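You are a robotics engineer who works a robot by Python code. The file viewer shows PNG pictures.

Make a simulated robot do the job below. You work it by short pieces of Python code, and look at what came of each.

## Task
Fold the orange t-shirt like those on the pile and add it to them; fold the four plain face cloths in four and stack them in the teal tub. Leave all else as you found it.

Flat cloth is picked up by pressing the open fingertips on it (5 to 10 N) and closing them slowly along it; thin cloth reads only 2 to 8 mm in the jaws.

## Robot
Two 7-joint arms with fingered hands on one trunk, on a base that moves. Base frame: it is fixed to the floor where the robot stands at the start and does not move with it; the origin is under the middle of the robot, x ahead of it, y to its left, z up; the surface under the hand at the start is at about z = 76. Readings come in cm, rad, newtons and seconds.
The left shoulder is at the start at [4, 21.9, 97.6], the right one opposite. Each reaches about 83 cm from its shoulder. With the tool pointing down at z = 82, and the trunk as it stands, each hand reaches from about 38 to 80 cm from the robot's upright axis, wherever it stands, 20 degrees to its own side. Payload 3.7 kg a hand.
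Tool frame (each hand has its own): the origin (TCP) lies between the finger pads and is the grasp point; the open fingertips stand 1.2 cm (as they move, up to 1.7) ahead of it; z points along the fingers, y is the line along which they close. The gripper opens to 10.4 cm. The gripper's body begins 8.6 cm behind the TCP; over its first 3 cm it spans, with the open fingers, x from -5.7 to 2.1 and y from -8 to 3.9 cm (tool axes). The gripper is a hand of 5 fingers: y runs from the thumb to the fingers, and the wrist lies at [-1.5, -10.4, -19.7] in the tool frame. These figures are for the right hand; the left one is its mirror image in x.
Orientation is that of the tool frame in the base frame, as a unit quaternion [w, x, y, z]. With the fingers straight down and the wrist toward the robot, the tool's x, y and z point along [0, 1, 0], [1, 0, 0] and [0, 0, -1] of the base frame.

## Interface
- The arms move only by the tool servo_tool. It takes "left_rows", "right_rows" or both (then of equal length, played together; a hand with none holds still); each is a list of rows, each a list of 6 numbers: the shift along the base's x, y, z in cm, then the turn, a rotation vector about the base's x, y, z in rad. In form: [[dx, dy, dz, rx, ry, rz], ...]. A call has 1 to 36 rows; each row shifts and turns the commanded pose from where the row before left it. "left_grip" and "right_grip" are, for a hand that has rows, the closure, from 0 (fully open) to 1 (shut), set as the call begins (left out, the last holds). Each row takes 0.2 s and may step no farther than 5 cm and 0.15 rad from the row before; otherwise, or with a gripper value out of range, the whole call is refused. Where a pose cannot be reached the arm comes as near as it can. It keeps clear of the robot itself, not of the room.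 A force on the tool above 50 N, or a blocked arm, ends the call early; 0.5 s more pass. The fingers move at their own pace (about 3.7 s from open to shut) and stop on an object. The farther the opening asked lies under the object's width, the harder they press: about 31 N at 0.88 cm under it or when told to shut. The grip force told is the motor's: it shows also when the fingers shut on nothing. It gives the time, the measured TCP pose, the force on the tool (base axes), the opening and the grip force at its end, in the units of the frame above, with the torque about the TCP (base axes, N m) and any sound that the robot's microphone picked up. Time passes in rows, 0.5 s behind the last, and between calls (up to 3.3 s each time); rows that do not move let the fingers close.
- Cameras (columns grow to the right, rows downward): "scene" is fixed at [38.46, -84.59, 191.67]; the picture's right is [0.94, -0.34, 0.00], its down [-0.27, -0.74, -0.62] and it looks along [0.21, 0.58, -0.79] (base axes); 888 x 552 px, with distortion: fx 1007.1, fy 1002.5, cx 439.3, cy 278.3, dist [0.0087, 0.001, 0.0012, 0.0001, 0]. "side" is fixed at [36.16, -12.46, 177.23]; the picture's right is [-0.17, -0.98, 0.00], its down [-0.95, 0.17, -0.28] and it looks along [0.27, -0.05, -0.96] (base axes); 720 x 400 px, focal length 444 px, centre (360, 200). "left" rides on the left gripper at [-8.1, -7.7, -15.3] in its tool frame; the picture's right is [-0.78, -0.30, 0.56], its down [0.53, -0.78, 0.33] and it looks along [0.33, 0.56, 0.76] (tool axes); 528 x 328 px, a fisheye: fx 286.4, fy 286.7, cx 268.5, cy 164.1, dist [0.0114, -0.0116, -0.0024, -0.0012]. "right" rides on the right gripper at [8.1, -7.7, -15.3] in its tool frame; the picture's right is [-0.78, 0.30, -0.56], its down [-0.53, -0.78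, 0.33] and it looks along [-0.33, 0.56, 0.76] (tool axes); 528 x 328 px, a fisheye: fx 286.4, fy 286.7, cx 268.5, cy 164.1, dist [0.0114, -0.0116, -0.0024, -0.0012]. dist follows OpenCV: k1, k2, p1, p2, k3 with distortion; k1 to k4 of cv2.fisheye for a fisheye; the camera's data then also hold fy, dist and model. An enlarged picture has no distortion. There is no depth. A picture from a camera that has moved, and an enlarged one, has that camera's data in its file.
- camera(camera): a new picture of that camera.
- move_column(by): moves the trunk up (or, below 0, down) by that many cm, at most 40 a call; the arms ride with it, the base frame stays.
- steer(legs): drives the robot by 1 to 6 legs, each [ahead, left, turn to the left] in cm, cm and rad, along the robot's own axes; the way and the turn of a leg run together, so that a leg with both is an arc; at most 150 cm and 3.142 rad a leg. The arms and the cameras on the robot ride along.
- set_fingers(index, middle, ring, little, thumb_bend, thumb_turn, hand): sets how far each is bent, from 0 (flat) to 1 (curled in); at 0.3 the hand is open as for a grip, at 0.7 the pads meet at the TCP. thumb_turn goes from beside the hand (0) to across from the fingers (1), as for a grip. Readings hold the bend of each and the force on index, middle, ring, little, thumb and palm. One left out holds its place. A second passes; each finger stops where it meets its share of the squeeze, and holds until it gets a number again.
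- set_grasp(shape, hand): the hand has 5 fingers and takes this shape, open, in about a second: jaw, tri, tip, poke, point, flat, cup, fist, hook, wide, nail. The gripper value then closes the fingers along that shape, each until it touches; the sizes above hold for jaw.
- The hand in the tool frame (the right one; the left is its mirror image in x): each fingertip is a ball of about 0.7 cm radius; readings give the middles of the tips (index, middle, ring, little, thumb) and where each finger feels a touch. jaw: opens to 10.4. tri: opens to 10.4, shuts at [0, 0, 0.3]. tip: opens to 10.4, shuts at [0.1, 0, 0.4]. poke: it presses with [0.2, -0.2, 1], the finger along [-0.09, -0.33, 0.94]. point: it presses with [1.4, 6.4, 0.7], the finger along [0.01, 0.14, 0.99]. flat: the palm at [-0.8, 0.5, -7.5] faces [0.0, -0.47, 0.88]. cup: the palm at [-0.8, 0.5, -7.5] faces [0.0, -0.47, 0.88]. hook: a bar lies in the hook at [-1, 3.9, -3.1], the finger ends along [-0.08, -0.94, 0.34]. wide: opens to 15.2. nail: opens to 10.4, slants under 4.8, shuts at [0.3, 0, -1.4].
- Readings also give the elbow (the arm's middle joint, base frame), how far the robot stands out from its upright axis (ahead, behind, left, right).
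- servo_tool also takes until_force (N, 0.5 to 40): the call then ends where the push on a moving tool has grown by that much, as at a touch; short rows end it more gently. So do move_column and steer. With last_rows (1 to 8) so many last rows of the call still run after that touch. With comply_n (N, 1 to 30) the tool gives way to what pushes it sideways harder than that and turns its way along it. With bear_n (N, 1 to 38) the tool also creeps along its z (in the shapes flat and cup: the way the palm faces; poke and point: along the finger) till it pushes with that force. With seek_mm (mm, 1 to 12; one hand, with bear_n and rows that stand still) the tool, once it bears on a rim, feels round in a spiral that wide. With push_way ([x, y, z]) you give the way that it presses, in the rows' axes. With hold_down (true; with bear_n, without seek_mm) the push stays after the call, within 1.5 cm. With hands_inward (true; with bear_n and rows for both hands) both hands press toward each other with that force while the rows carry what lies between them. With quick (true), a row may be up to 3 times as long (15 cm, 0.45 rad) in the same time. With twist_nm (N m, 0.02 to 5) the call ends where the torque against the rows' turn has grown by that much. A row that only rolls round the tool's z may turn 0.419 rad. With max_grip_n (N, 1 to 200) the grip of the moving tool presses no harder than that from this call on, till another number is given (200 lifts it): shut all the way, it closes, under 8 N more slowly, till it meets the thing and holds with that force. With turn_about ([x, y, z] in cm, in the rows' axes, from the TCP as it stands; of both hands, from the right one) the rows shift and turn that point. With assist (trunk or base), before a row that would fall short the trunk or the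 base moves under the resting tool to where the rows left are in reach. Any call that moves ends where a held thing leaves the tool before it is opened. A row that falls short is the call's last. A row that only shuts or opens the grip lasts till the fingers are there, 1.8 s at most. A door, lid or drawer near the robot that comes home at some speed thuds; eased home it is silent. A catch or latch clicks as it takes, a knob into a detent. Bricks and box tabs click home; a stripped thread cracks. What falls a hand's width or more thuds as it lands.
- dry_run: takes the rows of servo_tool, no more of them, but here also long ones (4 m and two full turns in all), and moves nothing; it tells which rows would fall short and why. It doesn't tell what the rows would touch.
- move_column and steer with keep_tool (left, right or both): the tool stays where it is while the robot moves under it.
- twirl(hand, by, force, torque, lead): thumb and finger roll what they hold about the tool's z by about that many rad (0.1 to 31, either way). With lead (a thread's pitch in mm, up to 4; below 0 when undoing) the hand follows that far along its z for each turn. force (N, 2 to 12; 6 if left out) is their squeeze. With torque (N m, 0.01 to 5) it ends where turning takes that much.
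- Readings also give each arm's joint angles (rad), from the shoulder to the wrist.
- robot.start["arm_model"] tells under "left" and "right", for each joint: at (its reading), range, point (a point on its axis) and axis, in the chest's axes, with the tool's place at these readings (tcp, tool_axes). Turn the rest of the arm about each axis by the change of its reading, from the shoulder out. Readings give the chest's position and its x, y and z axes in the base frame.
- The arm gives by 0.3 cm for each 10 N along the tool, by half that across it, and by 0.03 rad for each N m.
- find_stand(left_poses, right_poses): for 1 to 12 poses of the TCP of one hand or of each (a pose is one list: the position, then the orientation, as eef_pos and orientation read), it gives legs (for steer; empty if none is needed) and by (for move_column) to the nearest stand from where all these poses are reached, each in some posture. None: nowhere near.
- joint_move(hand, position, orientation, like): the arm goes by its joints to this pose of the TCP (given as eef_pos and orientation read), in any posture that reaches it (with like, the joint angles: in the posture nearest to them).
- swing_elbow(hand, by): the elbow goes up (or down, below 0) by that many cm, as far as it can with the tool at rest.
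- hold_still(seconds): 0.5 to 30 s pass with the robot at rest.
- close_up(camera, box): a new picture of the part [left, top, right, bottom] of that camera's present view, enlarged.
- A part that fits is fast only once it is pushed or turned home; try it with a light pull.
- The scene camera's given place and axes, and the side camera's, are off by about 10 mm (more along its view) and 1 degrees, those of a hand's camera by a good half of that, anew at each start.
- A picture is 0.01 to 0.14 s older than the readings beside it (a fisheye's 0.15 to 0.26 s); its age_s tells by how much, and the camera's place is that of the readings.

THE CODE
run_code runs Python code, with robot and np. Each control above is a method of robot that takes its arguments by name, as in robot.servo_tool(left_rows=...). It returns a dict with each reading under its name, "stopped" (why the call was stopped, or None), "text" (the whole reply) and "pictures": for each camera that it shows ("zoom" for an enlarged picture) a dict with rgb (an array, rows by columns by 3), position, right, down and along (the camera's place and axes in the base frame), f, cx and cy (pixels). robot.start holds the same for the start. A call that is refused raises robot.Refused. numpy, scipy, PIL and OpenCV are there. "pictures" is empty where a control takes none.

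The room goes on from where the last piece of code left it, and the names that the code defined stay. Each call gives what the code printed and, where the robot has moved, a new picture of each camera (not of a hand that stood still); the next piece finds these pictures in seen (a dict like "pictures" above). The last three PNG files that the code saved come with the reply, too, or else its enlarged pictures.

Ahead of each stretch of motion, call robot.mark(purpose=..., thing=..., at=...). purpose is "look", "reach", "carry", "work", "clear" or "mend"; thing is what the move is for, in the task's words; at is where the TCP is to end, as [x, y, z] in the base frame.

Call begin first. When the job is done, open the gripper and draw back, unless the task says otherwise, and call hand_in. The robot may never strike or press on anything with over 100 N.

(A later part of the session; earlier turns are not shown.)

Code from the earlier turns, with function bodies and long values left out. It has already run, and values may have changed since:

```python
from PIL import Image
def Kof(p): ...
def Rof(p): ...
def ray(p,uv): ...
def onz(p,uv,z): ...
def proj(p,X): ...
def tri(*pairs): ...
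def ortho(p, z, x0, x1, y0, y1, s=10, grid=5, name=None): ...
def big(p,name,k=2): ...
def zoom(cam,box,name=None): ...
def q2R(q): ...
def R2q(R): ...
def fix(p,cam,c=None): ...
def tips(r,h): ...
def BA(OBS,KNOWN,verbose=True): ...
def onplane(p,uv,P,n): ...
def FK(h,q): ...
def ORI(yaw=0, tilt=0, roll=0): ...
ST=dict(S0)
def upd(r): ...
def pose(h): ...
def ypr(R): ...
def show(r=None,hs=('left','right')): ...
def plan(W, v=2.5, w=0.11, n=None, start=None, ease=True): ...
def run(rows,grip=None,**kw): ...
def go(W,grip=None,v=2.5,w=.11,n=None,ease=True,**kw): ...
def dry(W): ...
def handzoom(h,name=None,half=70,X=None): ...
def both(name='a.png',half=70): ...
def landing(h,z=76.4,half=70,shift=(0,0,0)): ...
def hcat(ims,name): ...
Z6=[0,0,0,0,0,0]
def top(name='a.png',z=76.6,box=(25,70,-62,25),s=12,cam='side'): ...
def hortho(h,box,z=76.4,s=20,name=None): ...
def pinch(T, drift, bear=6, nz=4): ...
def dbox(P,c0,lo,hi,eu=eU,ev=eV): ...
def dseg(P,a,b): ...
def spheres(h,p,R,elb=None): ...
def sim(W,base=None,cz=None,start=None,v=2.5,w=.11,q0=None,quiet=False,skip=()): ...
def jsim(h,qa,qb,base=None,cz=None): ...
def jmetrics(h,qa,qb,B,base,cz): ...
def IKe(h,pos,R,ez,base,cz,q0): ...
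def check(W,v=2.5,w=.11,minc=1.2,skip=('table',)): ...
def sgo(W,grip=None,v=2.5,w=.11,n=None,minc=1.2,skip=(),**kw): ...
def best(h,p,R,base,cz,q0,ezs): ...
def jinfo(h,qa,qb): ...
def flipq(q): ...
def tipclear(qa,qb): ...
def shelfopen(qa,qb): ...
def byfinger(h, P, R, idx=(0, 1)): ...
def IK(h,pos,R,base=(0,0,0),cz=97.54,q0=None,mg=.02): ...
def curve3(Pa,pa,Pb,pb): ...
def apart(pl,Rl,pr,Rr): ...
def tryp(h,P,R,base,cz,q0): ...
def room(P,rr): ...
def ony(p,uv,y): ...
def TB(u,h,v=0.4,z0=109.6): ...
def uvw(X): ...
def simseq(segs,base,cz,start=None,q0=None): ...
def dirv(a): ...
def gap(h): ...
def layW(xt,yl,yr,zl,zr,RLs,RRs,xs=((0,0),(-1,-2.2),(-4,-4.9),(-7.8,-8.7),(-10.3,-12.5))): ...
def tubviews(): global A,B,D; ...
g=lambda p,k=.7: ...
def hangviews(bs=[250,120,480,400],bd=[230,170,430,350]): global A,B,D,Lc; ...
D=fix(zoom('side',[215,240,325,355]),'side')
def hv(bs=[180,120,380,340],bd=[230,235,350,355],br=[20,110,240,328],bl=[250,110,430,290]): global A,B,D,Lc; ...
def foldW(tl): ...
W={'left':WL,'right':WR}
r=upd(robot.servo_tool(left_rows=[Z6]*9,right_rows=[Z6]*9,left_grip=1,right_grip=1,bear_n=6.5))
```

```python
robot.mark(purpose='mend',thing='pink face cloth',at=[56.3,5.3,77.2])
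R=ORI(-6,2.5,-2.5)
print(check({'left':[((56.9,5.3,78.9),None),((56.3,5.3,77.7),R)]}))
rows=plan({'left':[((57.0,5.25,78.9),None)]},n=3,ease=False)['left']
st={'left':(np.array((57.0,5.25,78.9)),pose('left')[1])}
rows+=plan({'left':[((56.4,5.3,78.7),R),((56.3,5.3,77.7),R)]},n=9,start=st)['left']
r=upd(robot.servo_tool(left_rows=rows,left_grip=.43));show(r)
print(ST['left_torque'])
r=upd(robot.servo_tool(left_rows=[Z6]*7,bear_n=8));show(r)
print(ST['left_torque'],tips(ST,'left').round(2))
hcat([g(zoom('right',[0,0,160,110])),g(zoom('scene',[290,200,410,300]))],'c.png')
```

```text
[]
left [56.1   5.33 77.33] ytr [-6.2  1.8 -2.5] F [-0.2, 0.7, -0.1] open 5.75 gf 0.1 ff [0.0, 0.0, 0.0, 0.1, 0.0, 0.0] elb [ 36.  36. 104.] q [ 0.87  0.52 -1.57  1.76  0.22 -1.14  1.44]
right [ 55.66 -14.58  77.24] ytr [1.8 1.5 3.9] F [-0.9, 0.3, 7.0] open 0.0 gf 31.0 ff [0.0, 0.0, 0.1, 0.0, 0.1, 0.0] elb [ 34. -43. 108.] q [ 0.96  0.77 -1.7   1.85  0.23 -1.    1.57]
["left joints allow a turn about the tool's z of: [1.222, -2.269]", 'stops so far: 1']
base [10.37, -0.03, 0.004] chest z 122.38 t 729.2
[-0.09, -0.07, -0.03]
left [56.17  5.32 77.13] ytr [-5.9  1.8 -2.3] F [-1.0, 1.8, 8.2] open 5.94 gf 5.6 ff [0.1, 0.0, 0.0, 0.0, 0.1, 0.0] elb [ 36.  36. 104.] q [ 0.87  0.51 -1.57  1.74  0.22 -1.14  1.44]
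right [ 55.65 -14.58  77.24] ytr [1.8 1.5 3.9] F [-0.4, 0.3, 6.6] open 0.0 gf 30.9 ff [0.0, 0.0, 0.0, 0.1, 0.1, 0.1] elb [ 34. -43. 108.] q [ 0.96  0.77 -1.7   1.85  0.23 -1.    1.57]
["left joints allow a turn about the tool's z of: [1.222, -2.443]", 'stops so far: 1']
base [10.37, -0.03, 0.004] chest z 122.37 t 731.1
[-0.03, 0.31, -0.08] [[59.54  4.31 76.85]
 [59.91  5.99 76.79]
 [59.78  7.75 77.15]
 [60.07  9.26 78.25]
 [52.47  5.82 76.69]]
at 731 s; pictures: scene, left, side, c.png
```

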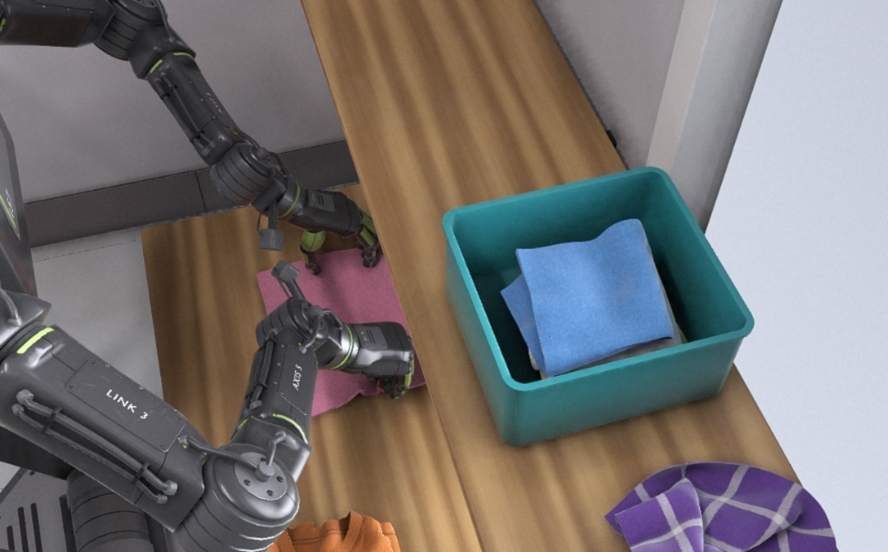

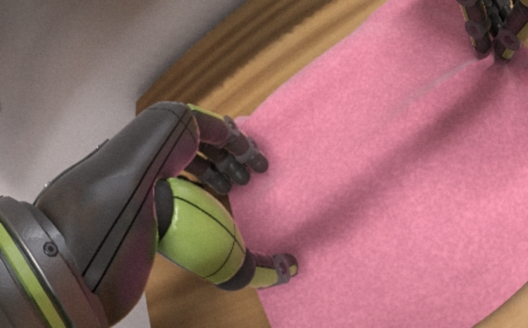

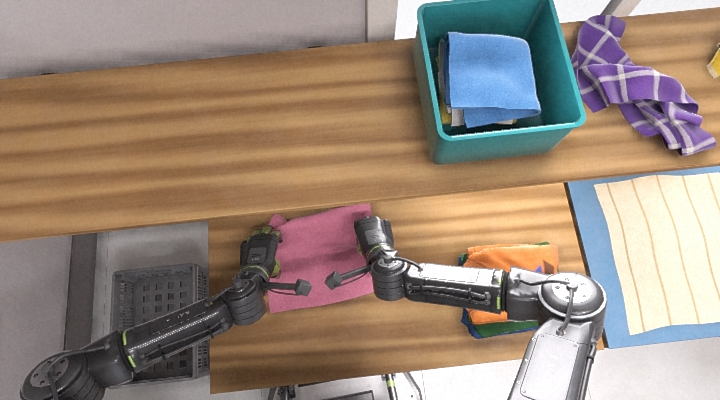

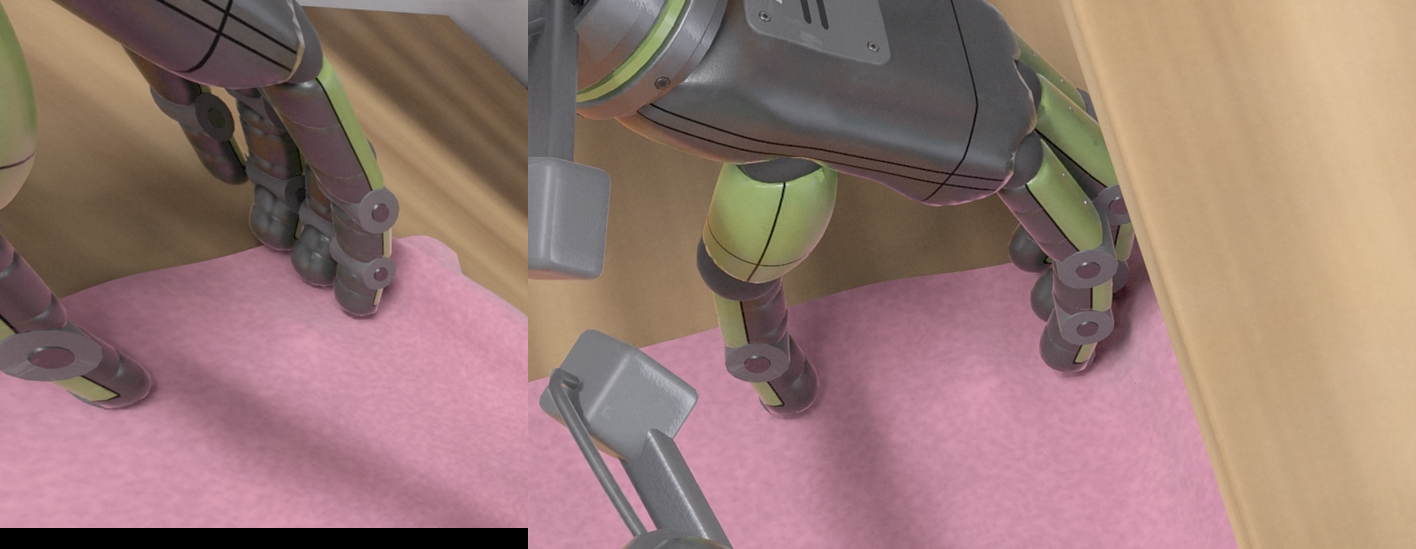

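```python
r=upd(robot.servo_tool(left_rows=[[0,0,0,0,.015,0]]*2+[Z6]*2,bear_n=8));show(r,['left'])
print(ST['left_torque'],tips(ST,'left').round(2))
```

```text
left [56.17  5.27 77.04] ytr [-6.2  0.5 -2.5] F [-1.5, 0.0, 6.8] open 4.96 gf 0.7 ff [0.0, 0.1, 0.0, 0.1, 0.0, 0.0] elb [ 36.  36. 104.] q [ 0.88  0.51 -1.56  1.74  0.25 -1.13  1.42]
["left joints allow a turn about the tool's z of: [0.873, -2.443]", 'stops so far: 1']
base [10.37, -0.03, 0.003] chest z 122.37 t 732.7
[-0.02, 0.03, -0.02] [[59.12  4.3  76.69]
 [59.4   6.03 76.54]
 [59.03  7.62 76.92]
 [59.36  9.33 78.03]
 [52.72  5.69 76.68]]
at 733 s; pictures: scene, left, side
```

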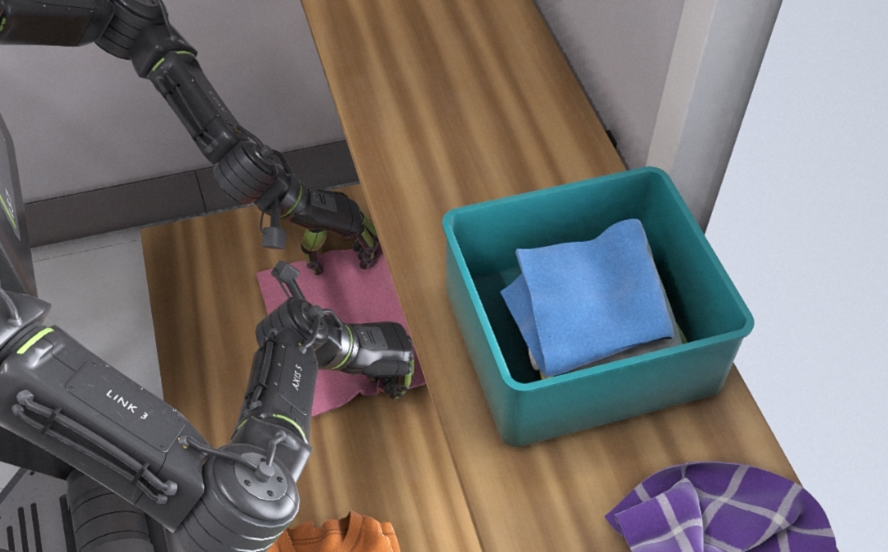

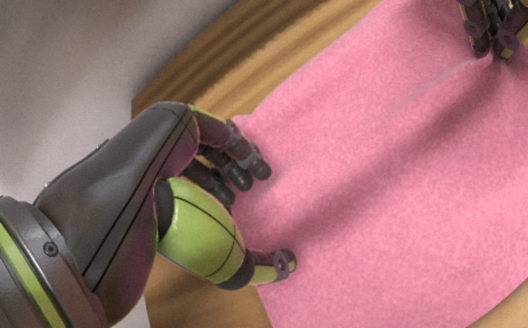

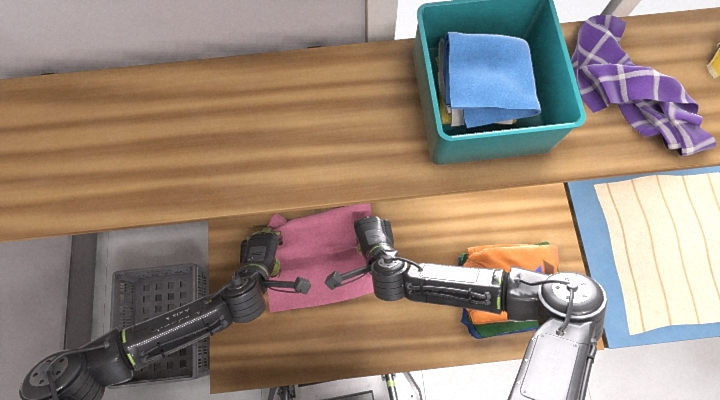

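```python
r=upd(robot.servo_tool(left_rows=[Z6]*11,left_grip=1,bear_n=7));show(r)
print(gap('left'),gap('right'),ST['left_torque'],ST['right_torque'])
print(np.array(ST['left_fingertips']))
hcat([handzoom('left',half=80)['rgb'],g(zoom('scene',[290,200,410,300]))],'a.png')
```

```text
left [56.26  5.18 77.04] ytr [-6.   0.8 -2.9] F [-0.3, -0.2, 7.6] open 0.76 gf 30.7 ff [0.0, 0.0, 0.0, 0.1, 0.0, 0.1] elb [ 36.  36. 104.] q [ 0.87  0.51 -1.56  1.73  0.25 -1.13  1.42]
right [ 55.65 -14.59  77.24] ytr [1.8 1.5 3.9] F [-0.3, 0.6, 6.4] open 0.0 gf 30.8 ff [0.0, 0.0, 0.0, 0.0, 0.1, 0.0] elb [ 34. -43. 108.] q [ 0.96  0.76 -1.7   1.85  0.23 -1.    1.57]
["left joints allow a turn about the tool's z of: [0.873, -2.443]", 'stops so far: 1']
base [10.37, -0.03, 0.004] chest z 122.37 t 735.6
1.42 1.32 [-0.12, -0.18, -0.07] [0.03, 0.07, -0.03]
[[-0.54  1.57  0.54]
 [ 1.26  0.9   0.28]
 [ 2.8   0.51  0.05]
 [ 4.37  0.68 -1.3 ]
 [-0.44 -0.18 -0.09]]
at 736 s; pictures: scene, left, side, a.png
```

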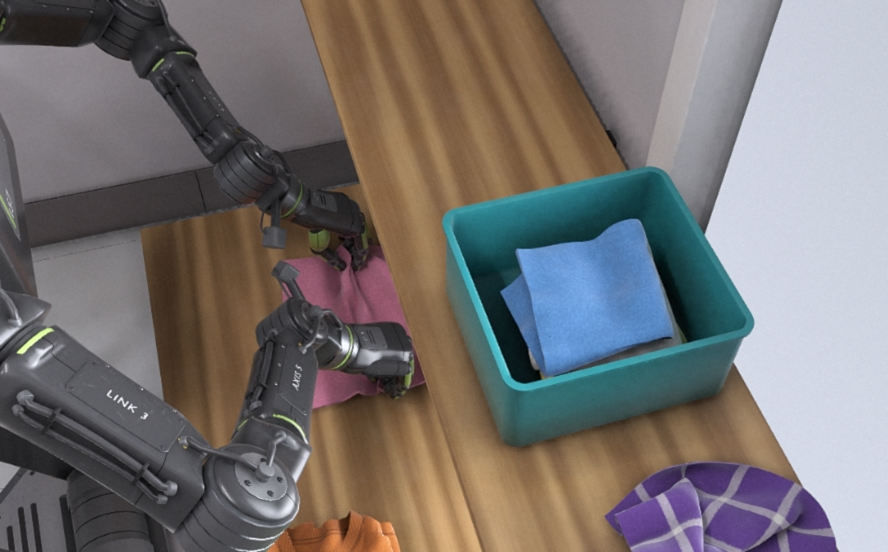

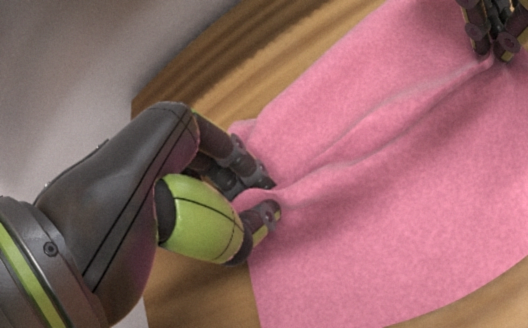

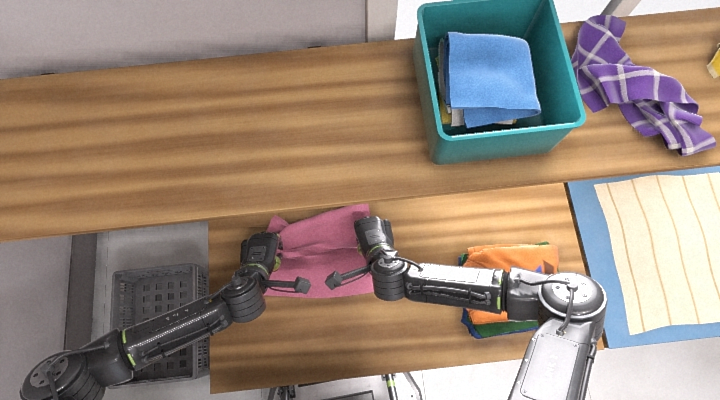

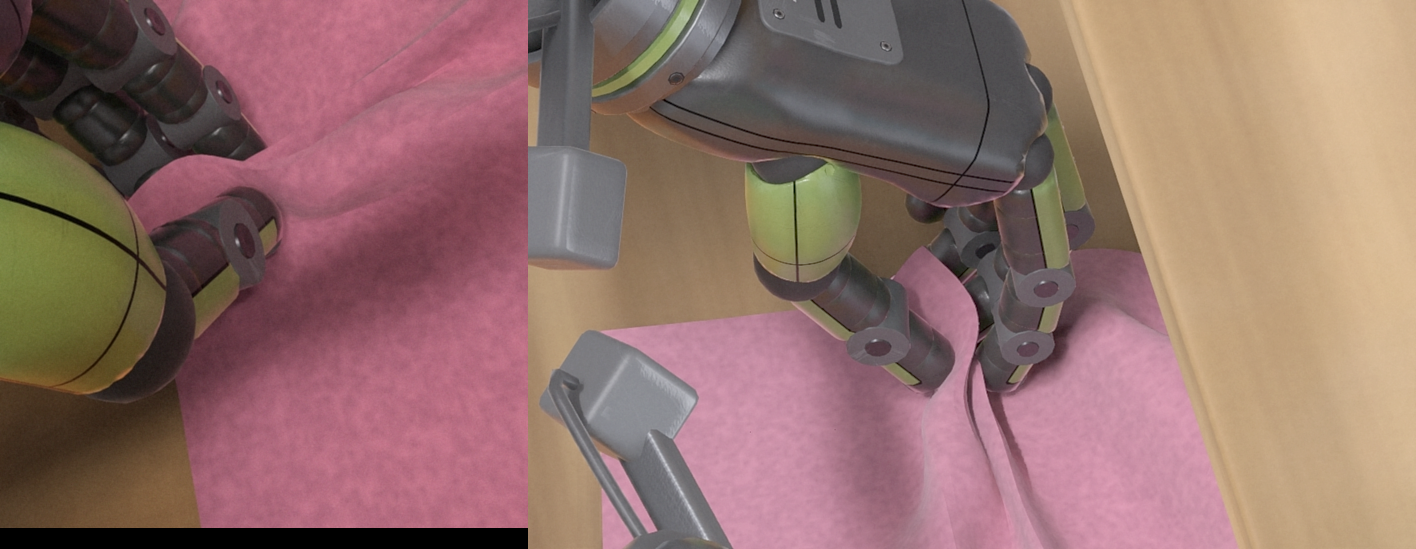

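```python
def two(pts):
    L=[];Rr=[]
    for (x,z,t,dl) in pts:
        L.append(((x+.3,5.1,z+dl),ORI(-5,t,-3.5)));Rr.append(((x-.3,-14.6,z),ORI(3,t,4)))
    return {'left':L,'right':Rr}
Wlift=two([(55.6,80,0,-.2),(54.2,84.3,-3,-.5),(51,88.2,-8,-.7),(46.5,90.2,-14,-.8),(42.5,90,-18,-.8)])
Wlay=two([(43.2,87.6,-18,-.8),(46.5,86,-16,-.8),(50,83.8,-13,-.7),(53,80.8,-10,-.5),(54.6,78.7,-8,-.2)])
simseq([('lift',Wlift),('lay',Wlay)],ST['robot x, y, heading'],ST['chest position'][2])
print(check(Wlift))
```

```text
lift: l e0.0 j2 0.51 j4 1.76..2.22 j6 -1.63..-1.16 {} | r e0.0 j2 0.79 j4 1.88..2.38 j6 -1.37..-1.00 {} |  apart 0.6
lay: l e0.0 j2 0.49 j4 1.73..2.19 j6 -1.60..-1.20 {} | r e0.0 j2 0.78 j4 1.85..2.34 j6 -1.34..-1.01 {} |  apart 0.6
[('hands', 10, np.float64(0.6))]
at 736 s; pictures: none, as the robot has not moved
```

```python
def two(pts,rl=5.5,yl=-5,yr=4):
    L=[];Rr=[]
    for (x,z,t,dl) in pts:
        L.append(((x+.3,5.1,z+dl),ORI(yl,t,-rl)));Rr.append(((x-.3,-14.6,z),ORI(yr,t,rl)))
    return {'left':L,'right':Rr}
Wlift=two([(55.6,80,0,-.2),(54.2,84.3,-3,-.5),(51,88.2,-8,-.7),(46.5,90.2,-13,-.8),(42.5,90,-16,-.8)])
Wlay=two([(43.2,87.6,-16,-.8),(46.5,86,-15,-.8),(50,83.8,-13,-.7),(53,80.8,-10,-.5),(54.6,78.7,-8,-.2)])
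simseq([('lift',Wlift),('lay',Wlay)],ST['robot x, y, heading'],ST['chest position'][2])
print(check(Wlift))
```

```text
lift: l e0.0 j2 0.52 j4 1.76..2.26 j6 -1.60..-1.14 {} | r e0.0 j2 0.79 j4 1.88..2.40 j6 -1.33..-0.98 {} |  apart 1.7
lay: l e0.0 j2 0.51 j4 1.73..2.22 j6 -1.56..-1.16 {} | r e0.0 j2 0.79 j4 1.85..2.37 j6 -1.30..-0.96 {} |  apart 1.7
[]
at 736 s; pictures: none, as the robot has not moved
```

```python
robot.mark(purpose='work',thing='pink face cloth',at=[42.2,-14.6,90])
r=sgo(Wlift,v=1.8,skip=('table',))
print(gap('left'),gap('right'))
hv(bs=[160,130,380,400],bd=[230,230,400,380],br=[0,60,330,328],bl=[200,60,528,328])
```

```text
left [42.68  5.21 88.78] ytr [ -4.7 -16.4  -4.9] F [-0.3, 0.1, -0.4] open 0.2 gf 31.0 ff [0.1, 0.0, 0.0, 0.0, 0.0, 0.0] elb [ 37.  38. 108.] q [ 0.99  0.6  -1.45  2.26  0.71 -1.61  1.52]
right [ 42.19 -14.73  89.64] ytr [  3.8 -15.9   5.3] F [-0.5, -0.2, 0.1] open 0.0 gf 31.2 ff [0.0, 0.1, 0.1, 0.0, 0.0, 0.0] elb [ 33. -47. 115.] q [ 1.2   0.97 -1.65  2.41  0.78 -1.35  1.51]
["left joints allow a turn about the tool's z of: [4.363, -1.396]", "right joints allow a turn about the tool's z of: [1.571, -4.189]", 'stops so far: 1']
base [10.37, -0.03, 0.004] chest z 122.37 t 739.1
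1.38 1.18
at 739 s; pictures: scene, right, left, side, a.png, b.png
```

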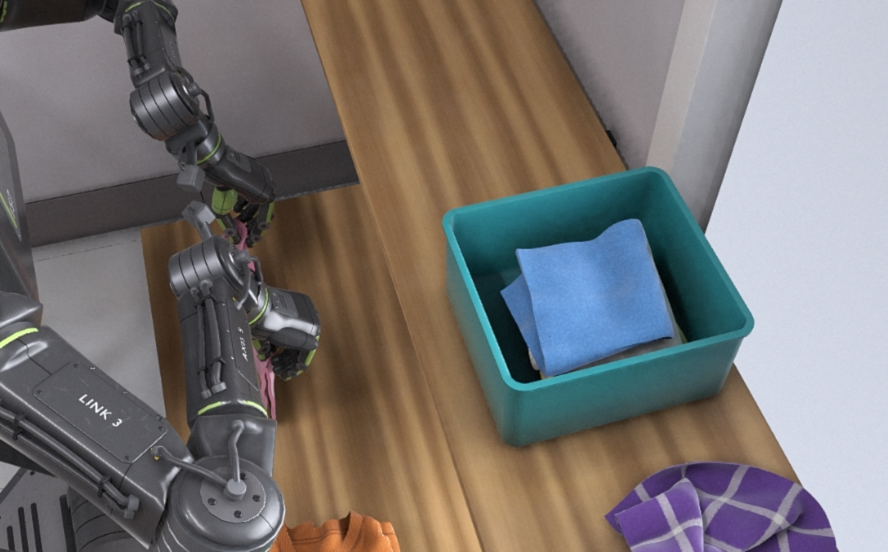

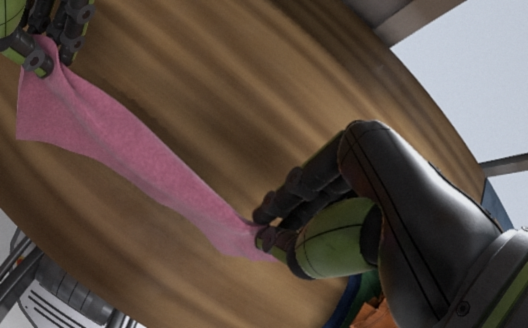

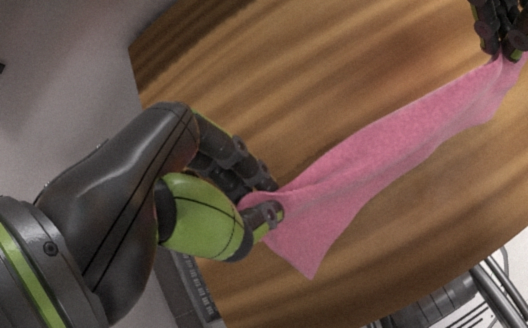

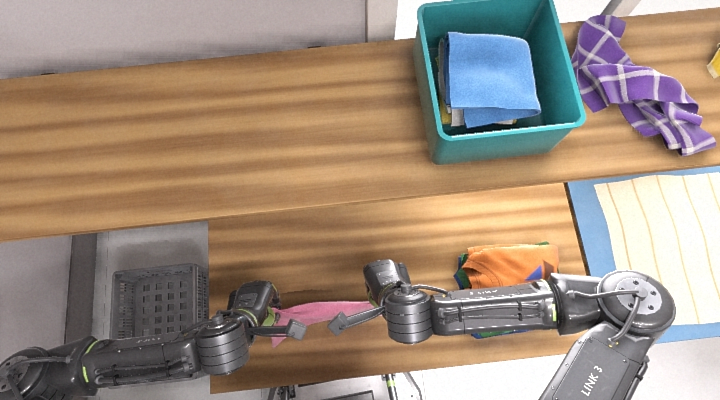

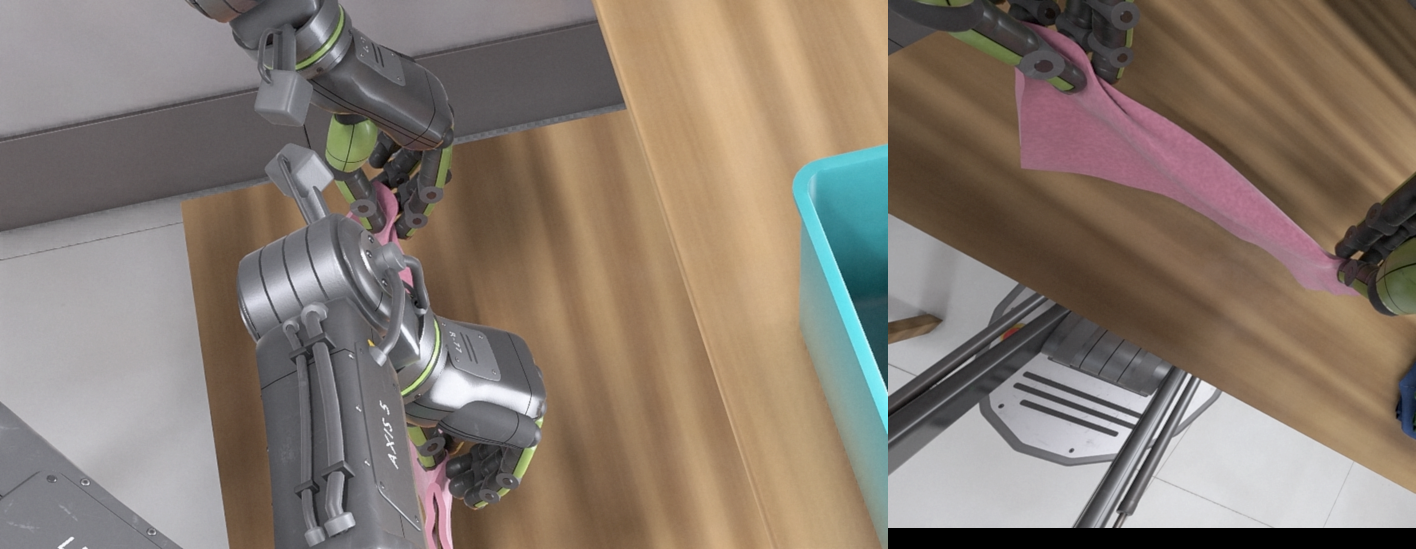

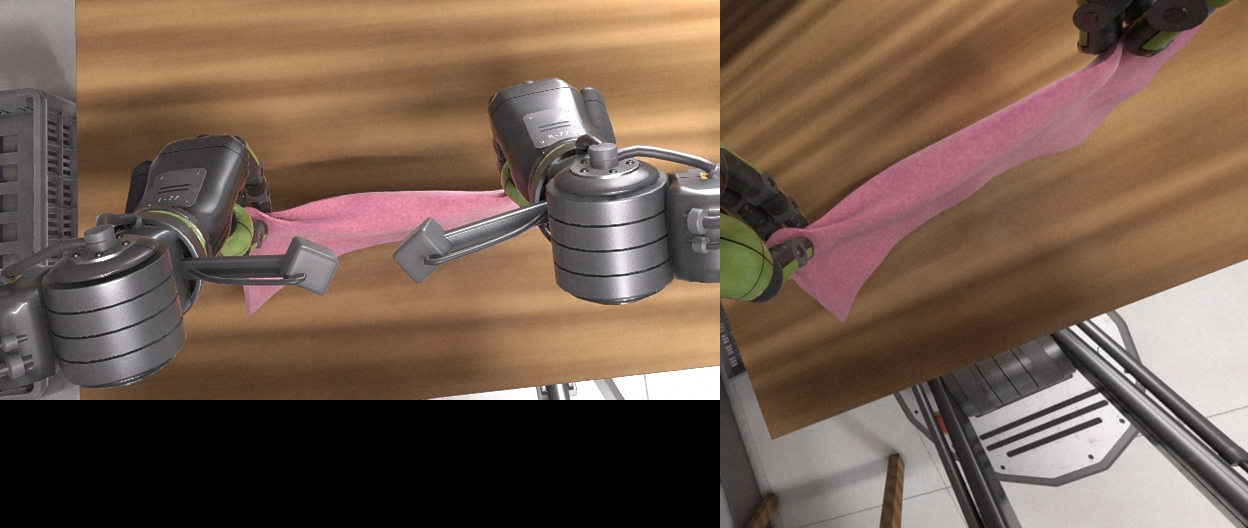

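```python
A=fix(zoom('scene',[215,330,335,440]),'scene')
B=fix(zoom('right',[0,20,150,180]),'right');Lc=fix(zoom('left',[225,150,385,300]),'left')
hcat([g(A,.7),g(B,.8)],'a.png');hcat([g(Lc,.8),g(zoom('left',[400,40,528,160]),.8)],'b.png')
for z in (76,77,78,79,80,82):
    print(z,proj(A,[(42,-17,z),(41,-17,z)]).round())
print(A['rgb'].shape,B['rgb'].shape,Lc['rgb'].shape)
```

```text
76 [[496. 461.]
 [459. 473.]]
77 [[491. 442.]
 [454. 453.]]
78 [[487. 422.]
 [449. 434.]]
79 [[482. 403.]
 [444. 414.]]
80 [[477. 383.]
 [439. 395.]]
82 [[467. 342.]
 [428. 354.]]
(549, 888, 3) (528, 528, 3) (528, 528, 3)
at 743 s; pictures: a.png, b.png
```

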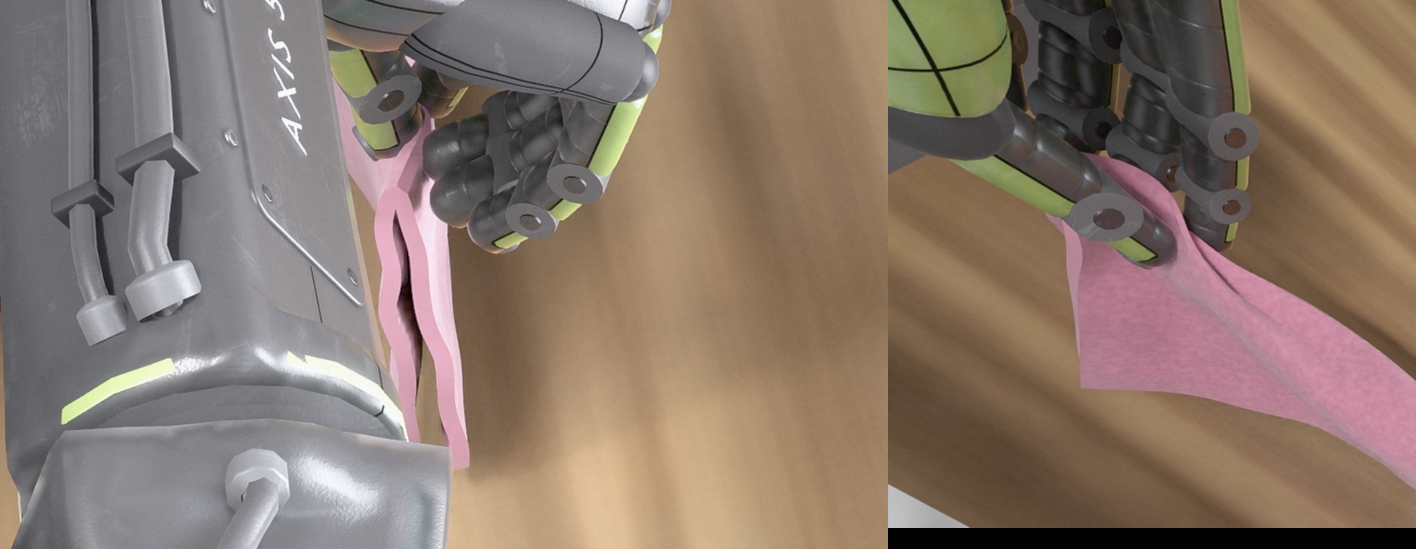

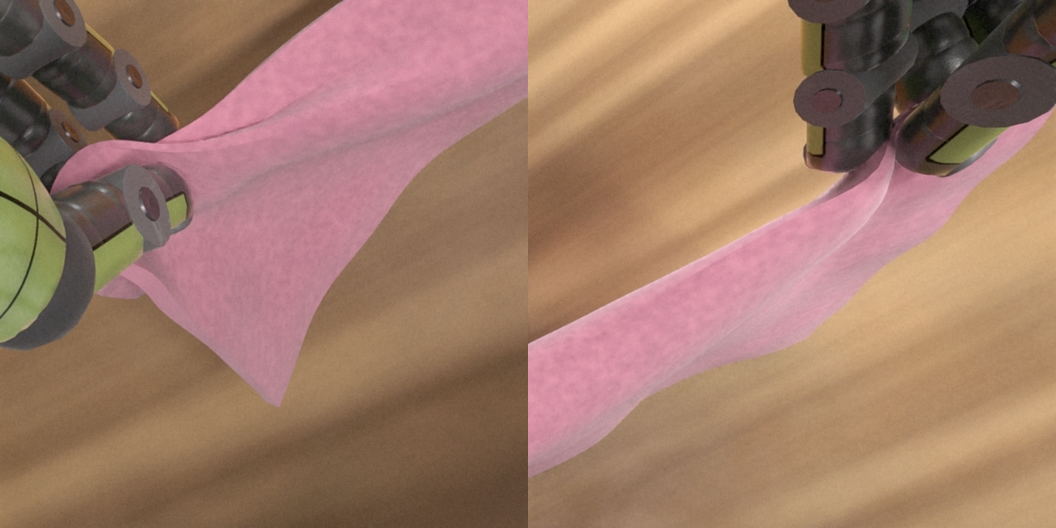

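```python
print('near-left corner',tri((B,(193,387)),(Lc,(278,405)),(D,(249,315))))
print('far-right corner',[ony(A,(462,468),y) for y in (-16.5,-17.2,-18)])
print('fold right',[ony(A,(395,187),y) for y in (-16.5,-17.2,-18)])
print(tips(ST,'left').round(1),tips(ST,'right').round(1))
Image.fromarray(g(zoom('side',[255,280,385,360]),.8)).save('a.png')
```

```text
near-left corner (array([36.77,  7.4 , 80.53]), [0.08, 0.21, 0.13])
far-right corner [array([ 41.1344695 , -16.5       ,  75.33294512]), array([ 41.10607375, -17.2       ,  76.51613422]), array([ 41.07362145, -18.        ,  77.86835034])]
fold right [array([ 41.23703965, -16.5       ,  88.89124537]), array([ 41.20759299, -17.2       ,  89.93552029]), array([ 41.17393966, -18.        ,  91.12897733])]
[[43.9  4.5 87.8]
 [43.3  6.2 88.2]
 [43.1  7.9 88.4]
 [43.7  9.5 89.5]
 [42.4  4.6 88.9]] [[ 42.4 -13.9  89.1]
 [ 42.3 -16.   89.2]
 [ 42.3 -17.4  89.4]
 [ 42.7 -19.1  90.4]
 [ 41.2 -14.9  89.5]]
at 743 s; pictures: a.png
```

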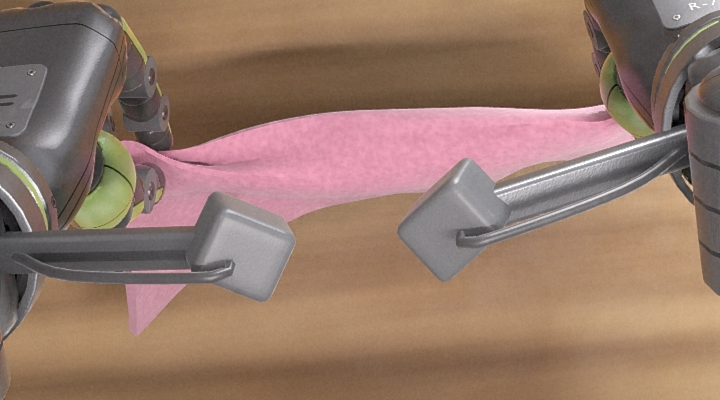

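```python
Wlay1=two([(44.8,88.4,-16,-.9),(47.8,86.4,-15,-.9),(50.6,83.8,-13,-.8)])
robot.mark(purpose='work',thing='pink face cloth',at=[54.3,-14.6,78.7])
r=sgo(Wlay1,v=1.4,skip=('table',))
print(gap('left'),gap('right'))
hv(bs=[220,200,420,430],bd=[240,240,400,360],br=[0,20,330,328],bl=[200,20,528,328])
```

```text
left [50.85  5.06 82.98] ytr [ -5.4 -13.1  -6. ] F [-0.1, 0.6, -0.3] open 0.0 gf 31.0 ff [0.0, 0.0, 0.0, 0.0, 0.0, 0.1] elb [ 37.  37. 107.] q [ 0.96  0.57 -1.48  1.94  0.62 -1.33  1.36]
right [ 50.31 -14.52  83.78] ytr [  4.6 -13.4   5.5] F [-0.4, 0.0, 0.3] open 0.0 gf 31.2 ff [0.0, 0.0, 0.0, 0.0, 0.0, 0.0] elb [ 35. -45. 113.] q [ 1.14  0.86 -1.68  2.06  0.72 -1.13  1.37]
["left joints allow a turn about the tool's z of: [3.665, -1.92]", "right joints allow a turn about the tool's z of: [1.92, -0.698]", 'stops so far: 1']
base [10.37, -0.03, 0.004] chest z 122.39 t 744.9
1.3 1.18
at 745 s; pictures: scene, right, left, side, a.png, b.png
```

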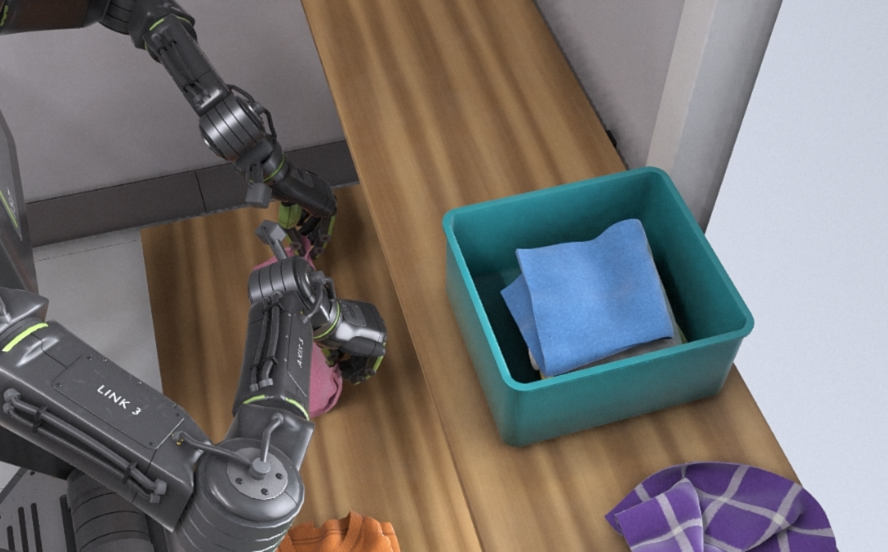

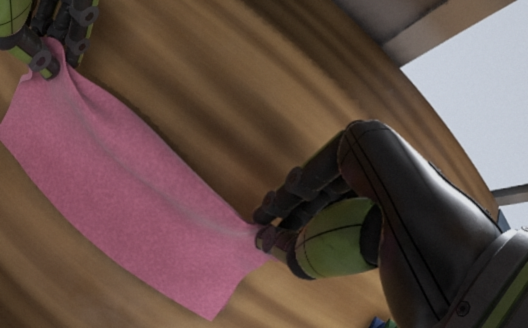

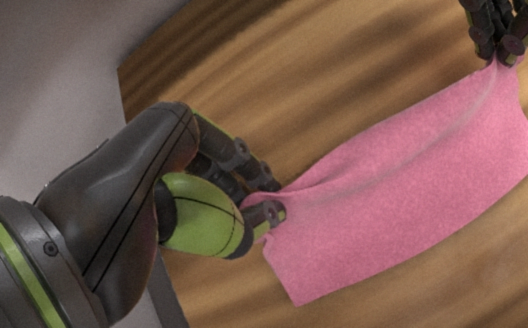

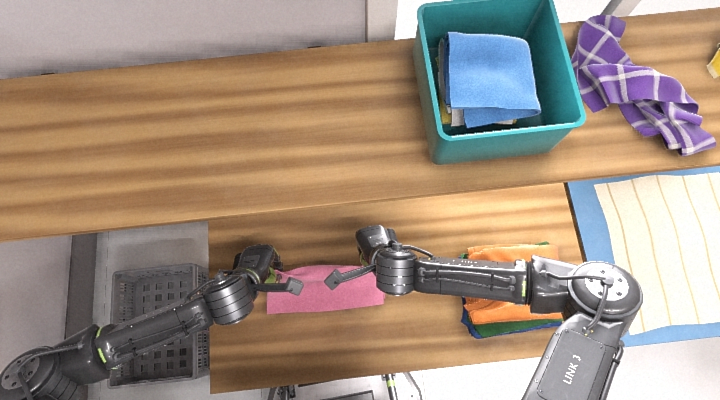

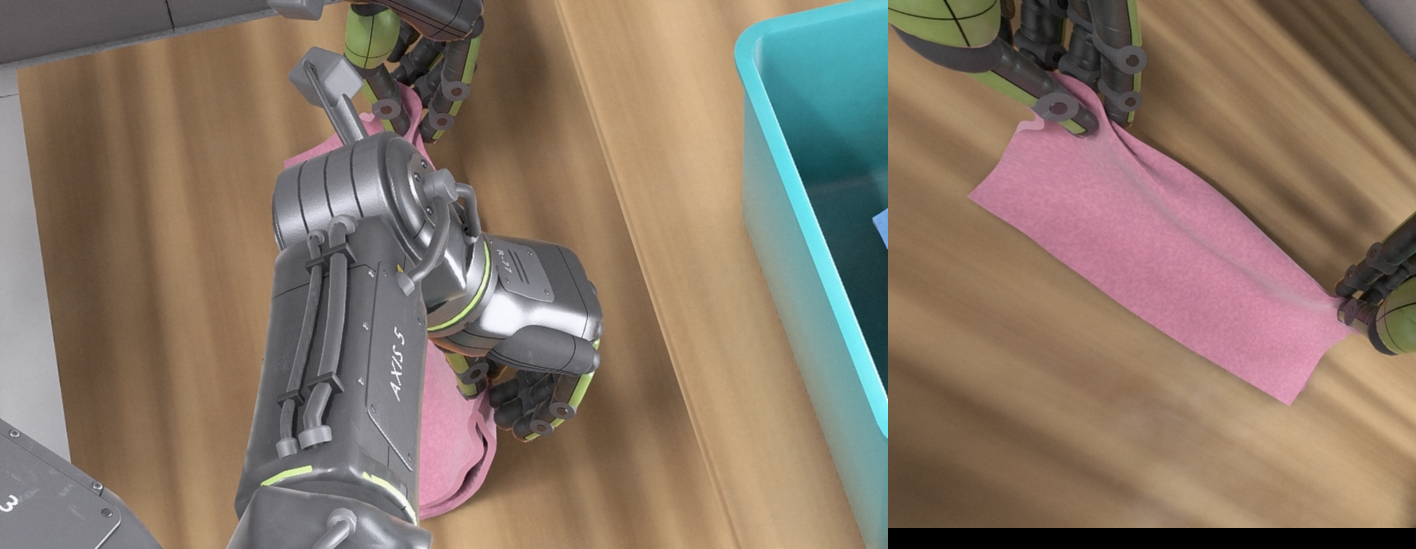

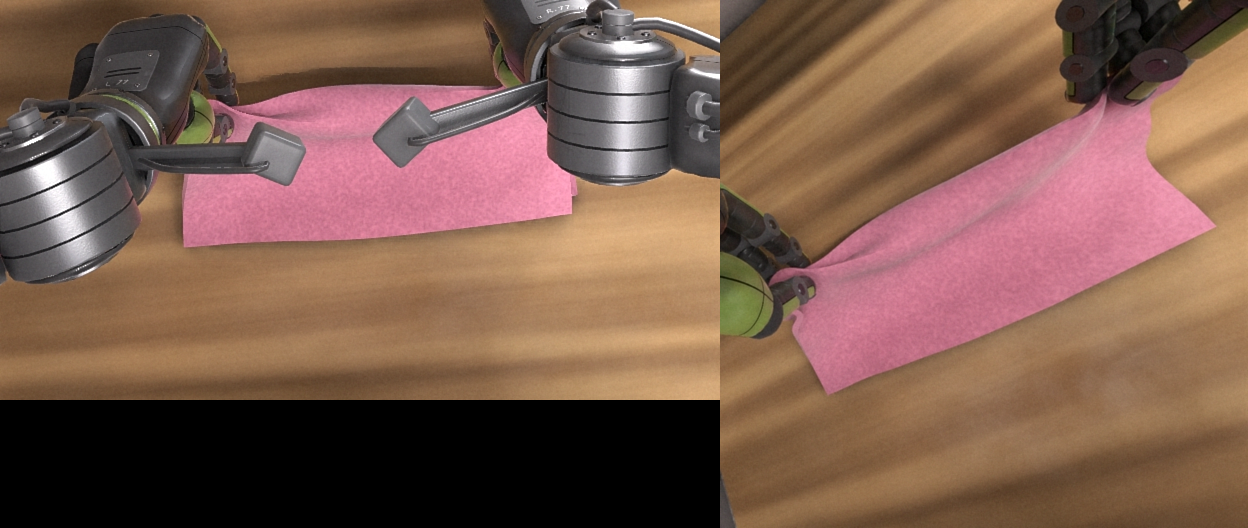

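```python
Wlay2=two([(53.4,81,-11,-.6),(55.3,78.7,-9,-.3)],rl=5)
r=sgo(Wlay2,v=1.3,skip=('table',))
robot.mark(purpose='clear',thing='pink face cloth',at=[57,-14.6,83])
Wop=two([(56.4,78.8,-8,-.3),(57.9,79.4,-6,-.3)],rl=5)
Wup=two([(57.6,81.5,-5,-.2),(55.5,84.5,-5,0)],rl=5)
print(check(Wop))
rows=plan(Wop,n=9,ease=False)
st={h:(np.array(Wop[h][-1][0]),Wop[h][-1][1]) for h in Wop}
r2=plan(Wup,n=5,start=st)
simseq([('op',Wop),('up',Wup)],ST['robot x, y, heading'],ST['chest position'][2])
hv(bs=[220,200,420,430],bd=[240,210,400,340],br=[0,20,330,328],bl=[200,20,528,328])
```

```text
left [55.62  5.08 78.36] ytr [-4.9 -8.9 -4.8] F [-0.5, 0.5, -0.3] open 0.0 gf 30.7 ff [0.0, 0.0, 0.0, 0.1, 0.0, 0.0] elb [ 37.  36. 105.] q [ 0.92  0.51 -1.49  1.72  0.51 -1.17  1.31]
right [ 55.04 -14.67  78.66] ytr [ 4.  -8.9  5. ] F [-0.3, -0.1, 0.0] open 0.0 gf 30.3 ff [0.1, 0.0, 0.0, 0.0, 0.1, 0.0] elb [ 36. -43. 111.] q [ 1.07  0.77 -1.7   1.83  0.58 -0.98  1.37]
["left joints allow a turn about the tool's z of: [0.873, -2.443]", "right joints allow a turn about the tool's z of: [2.269, -0.698]", 'stops so far: 1']
base [10.37, -0.03, 0.004] chest z 122.38 t 746.9
[]
op: l e0.0 j2 0.48 j4 1.65..1.66 j6 -1.14..-1.12 {} | r e0.0 j2 0.75 j4 1.77..1.78 j6 -0.95..-0.94 {} |  apart 1.8
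up: l e0.0 j2 0.50 j4 1.71..1.86 j6 -1.28..-1.17 {} | r e0.0 j2 0.78 j4 1.83..1.98 j6 -1.06..-0.97 {} |  apart 1.9
at 747 s; pictures: scene, right, left, side, a.png, b.png
```

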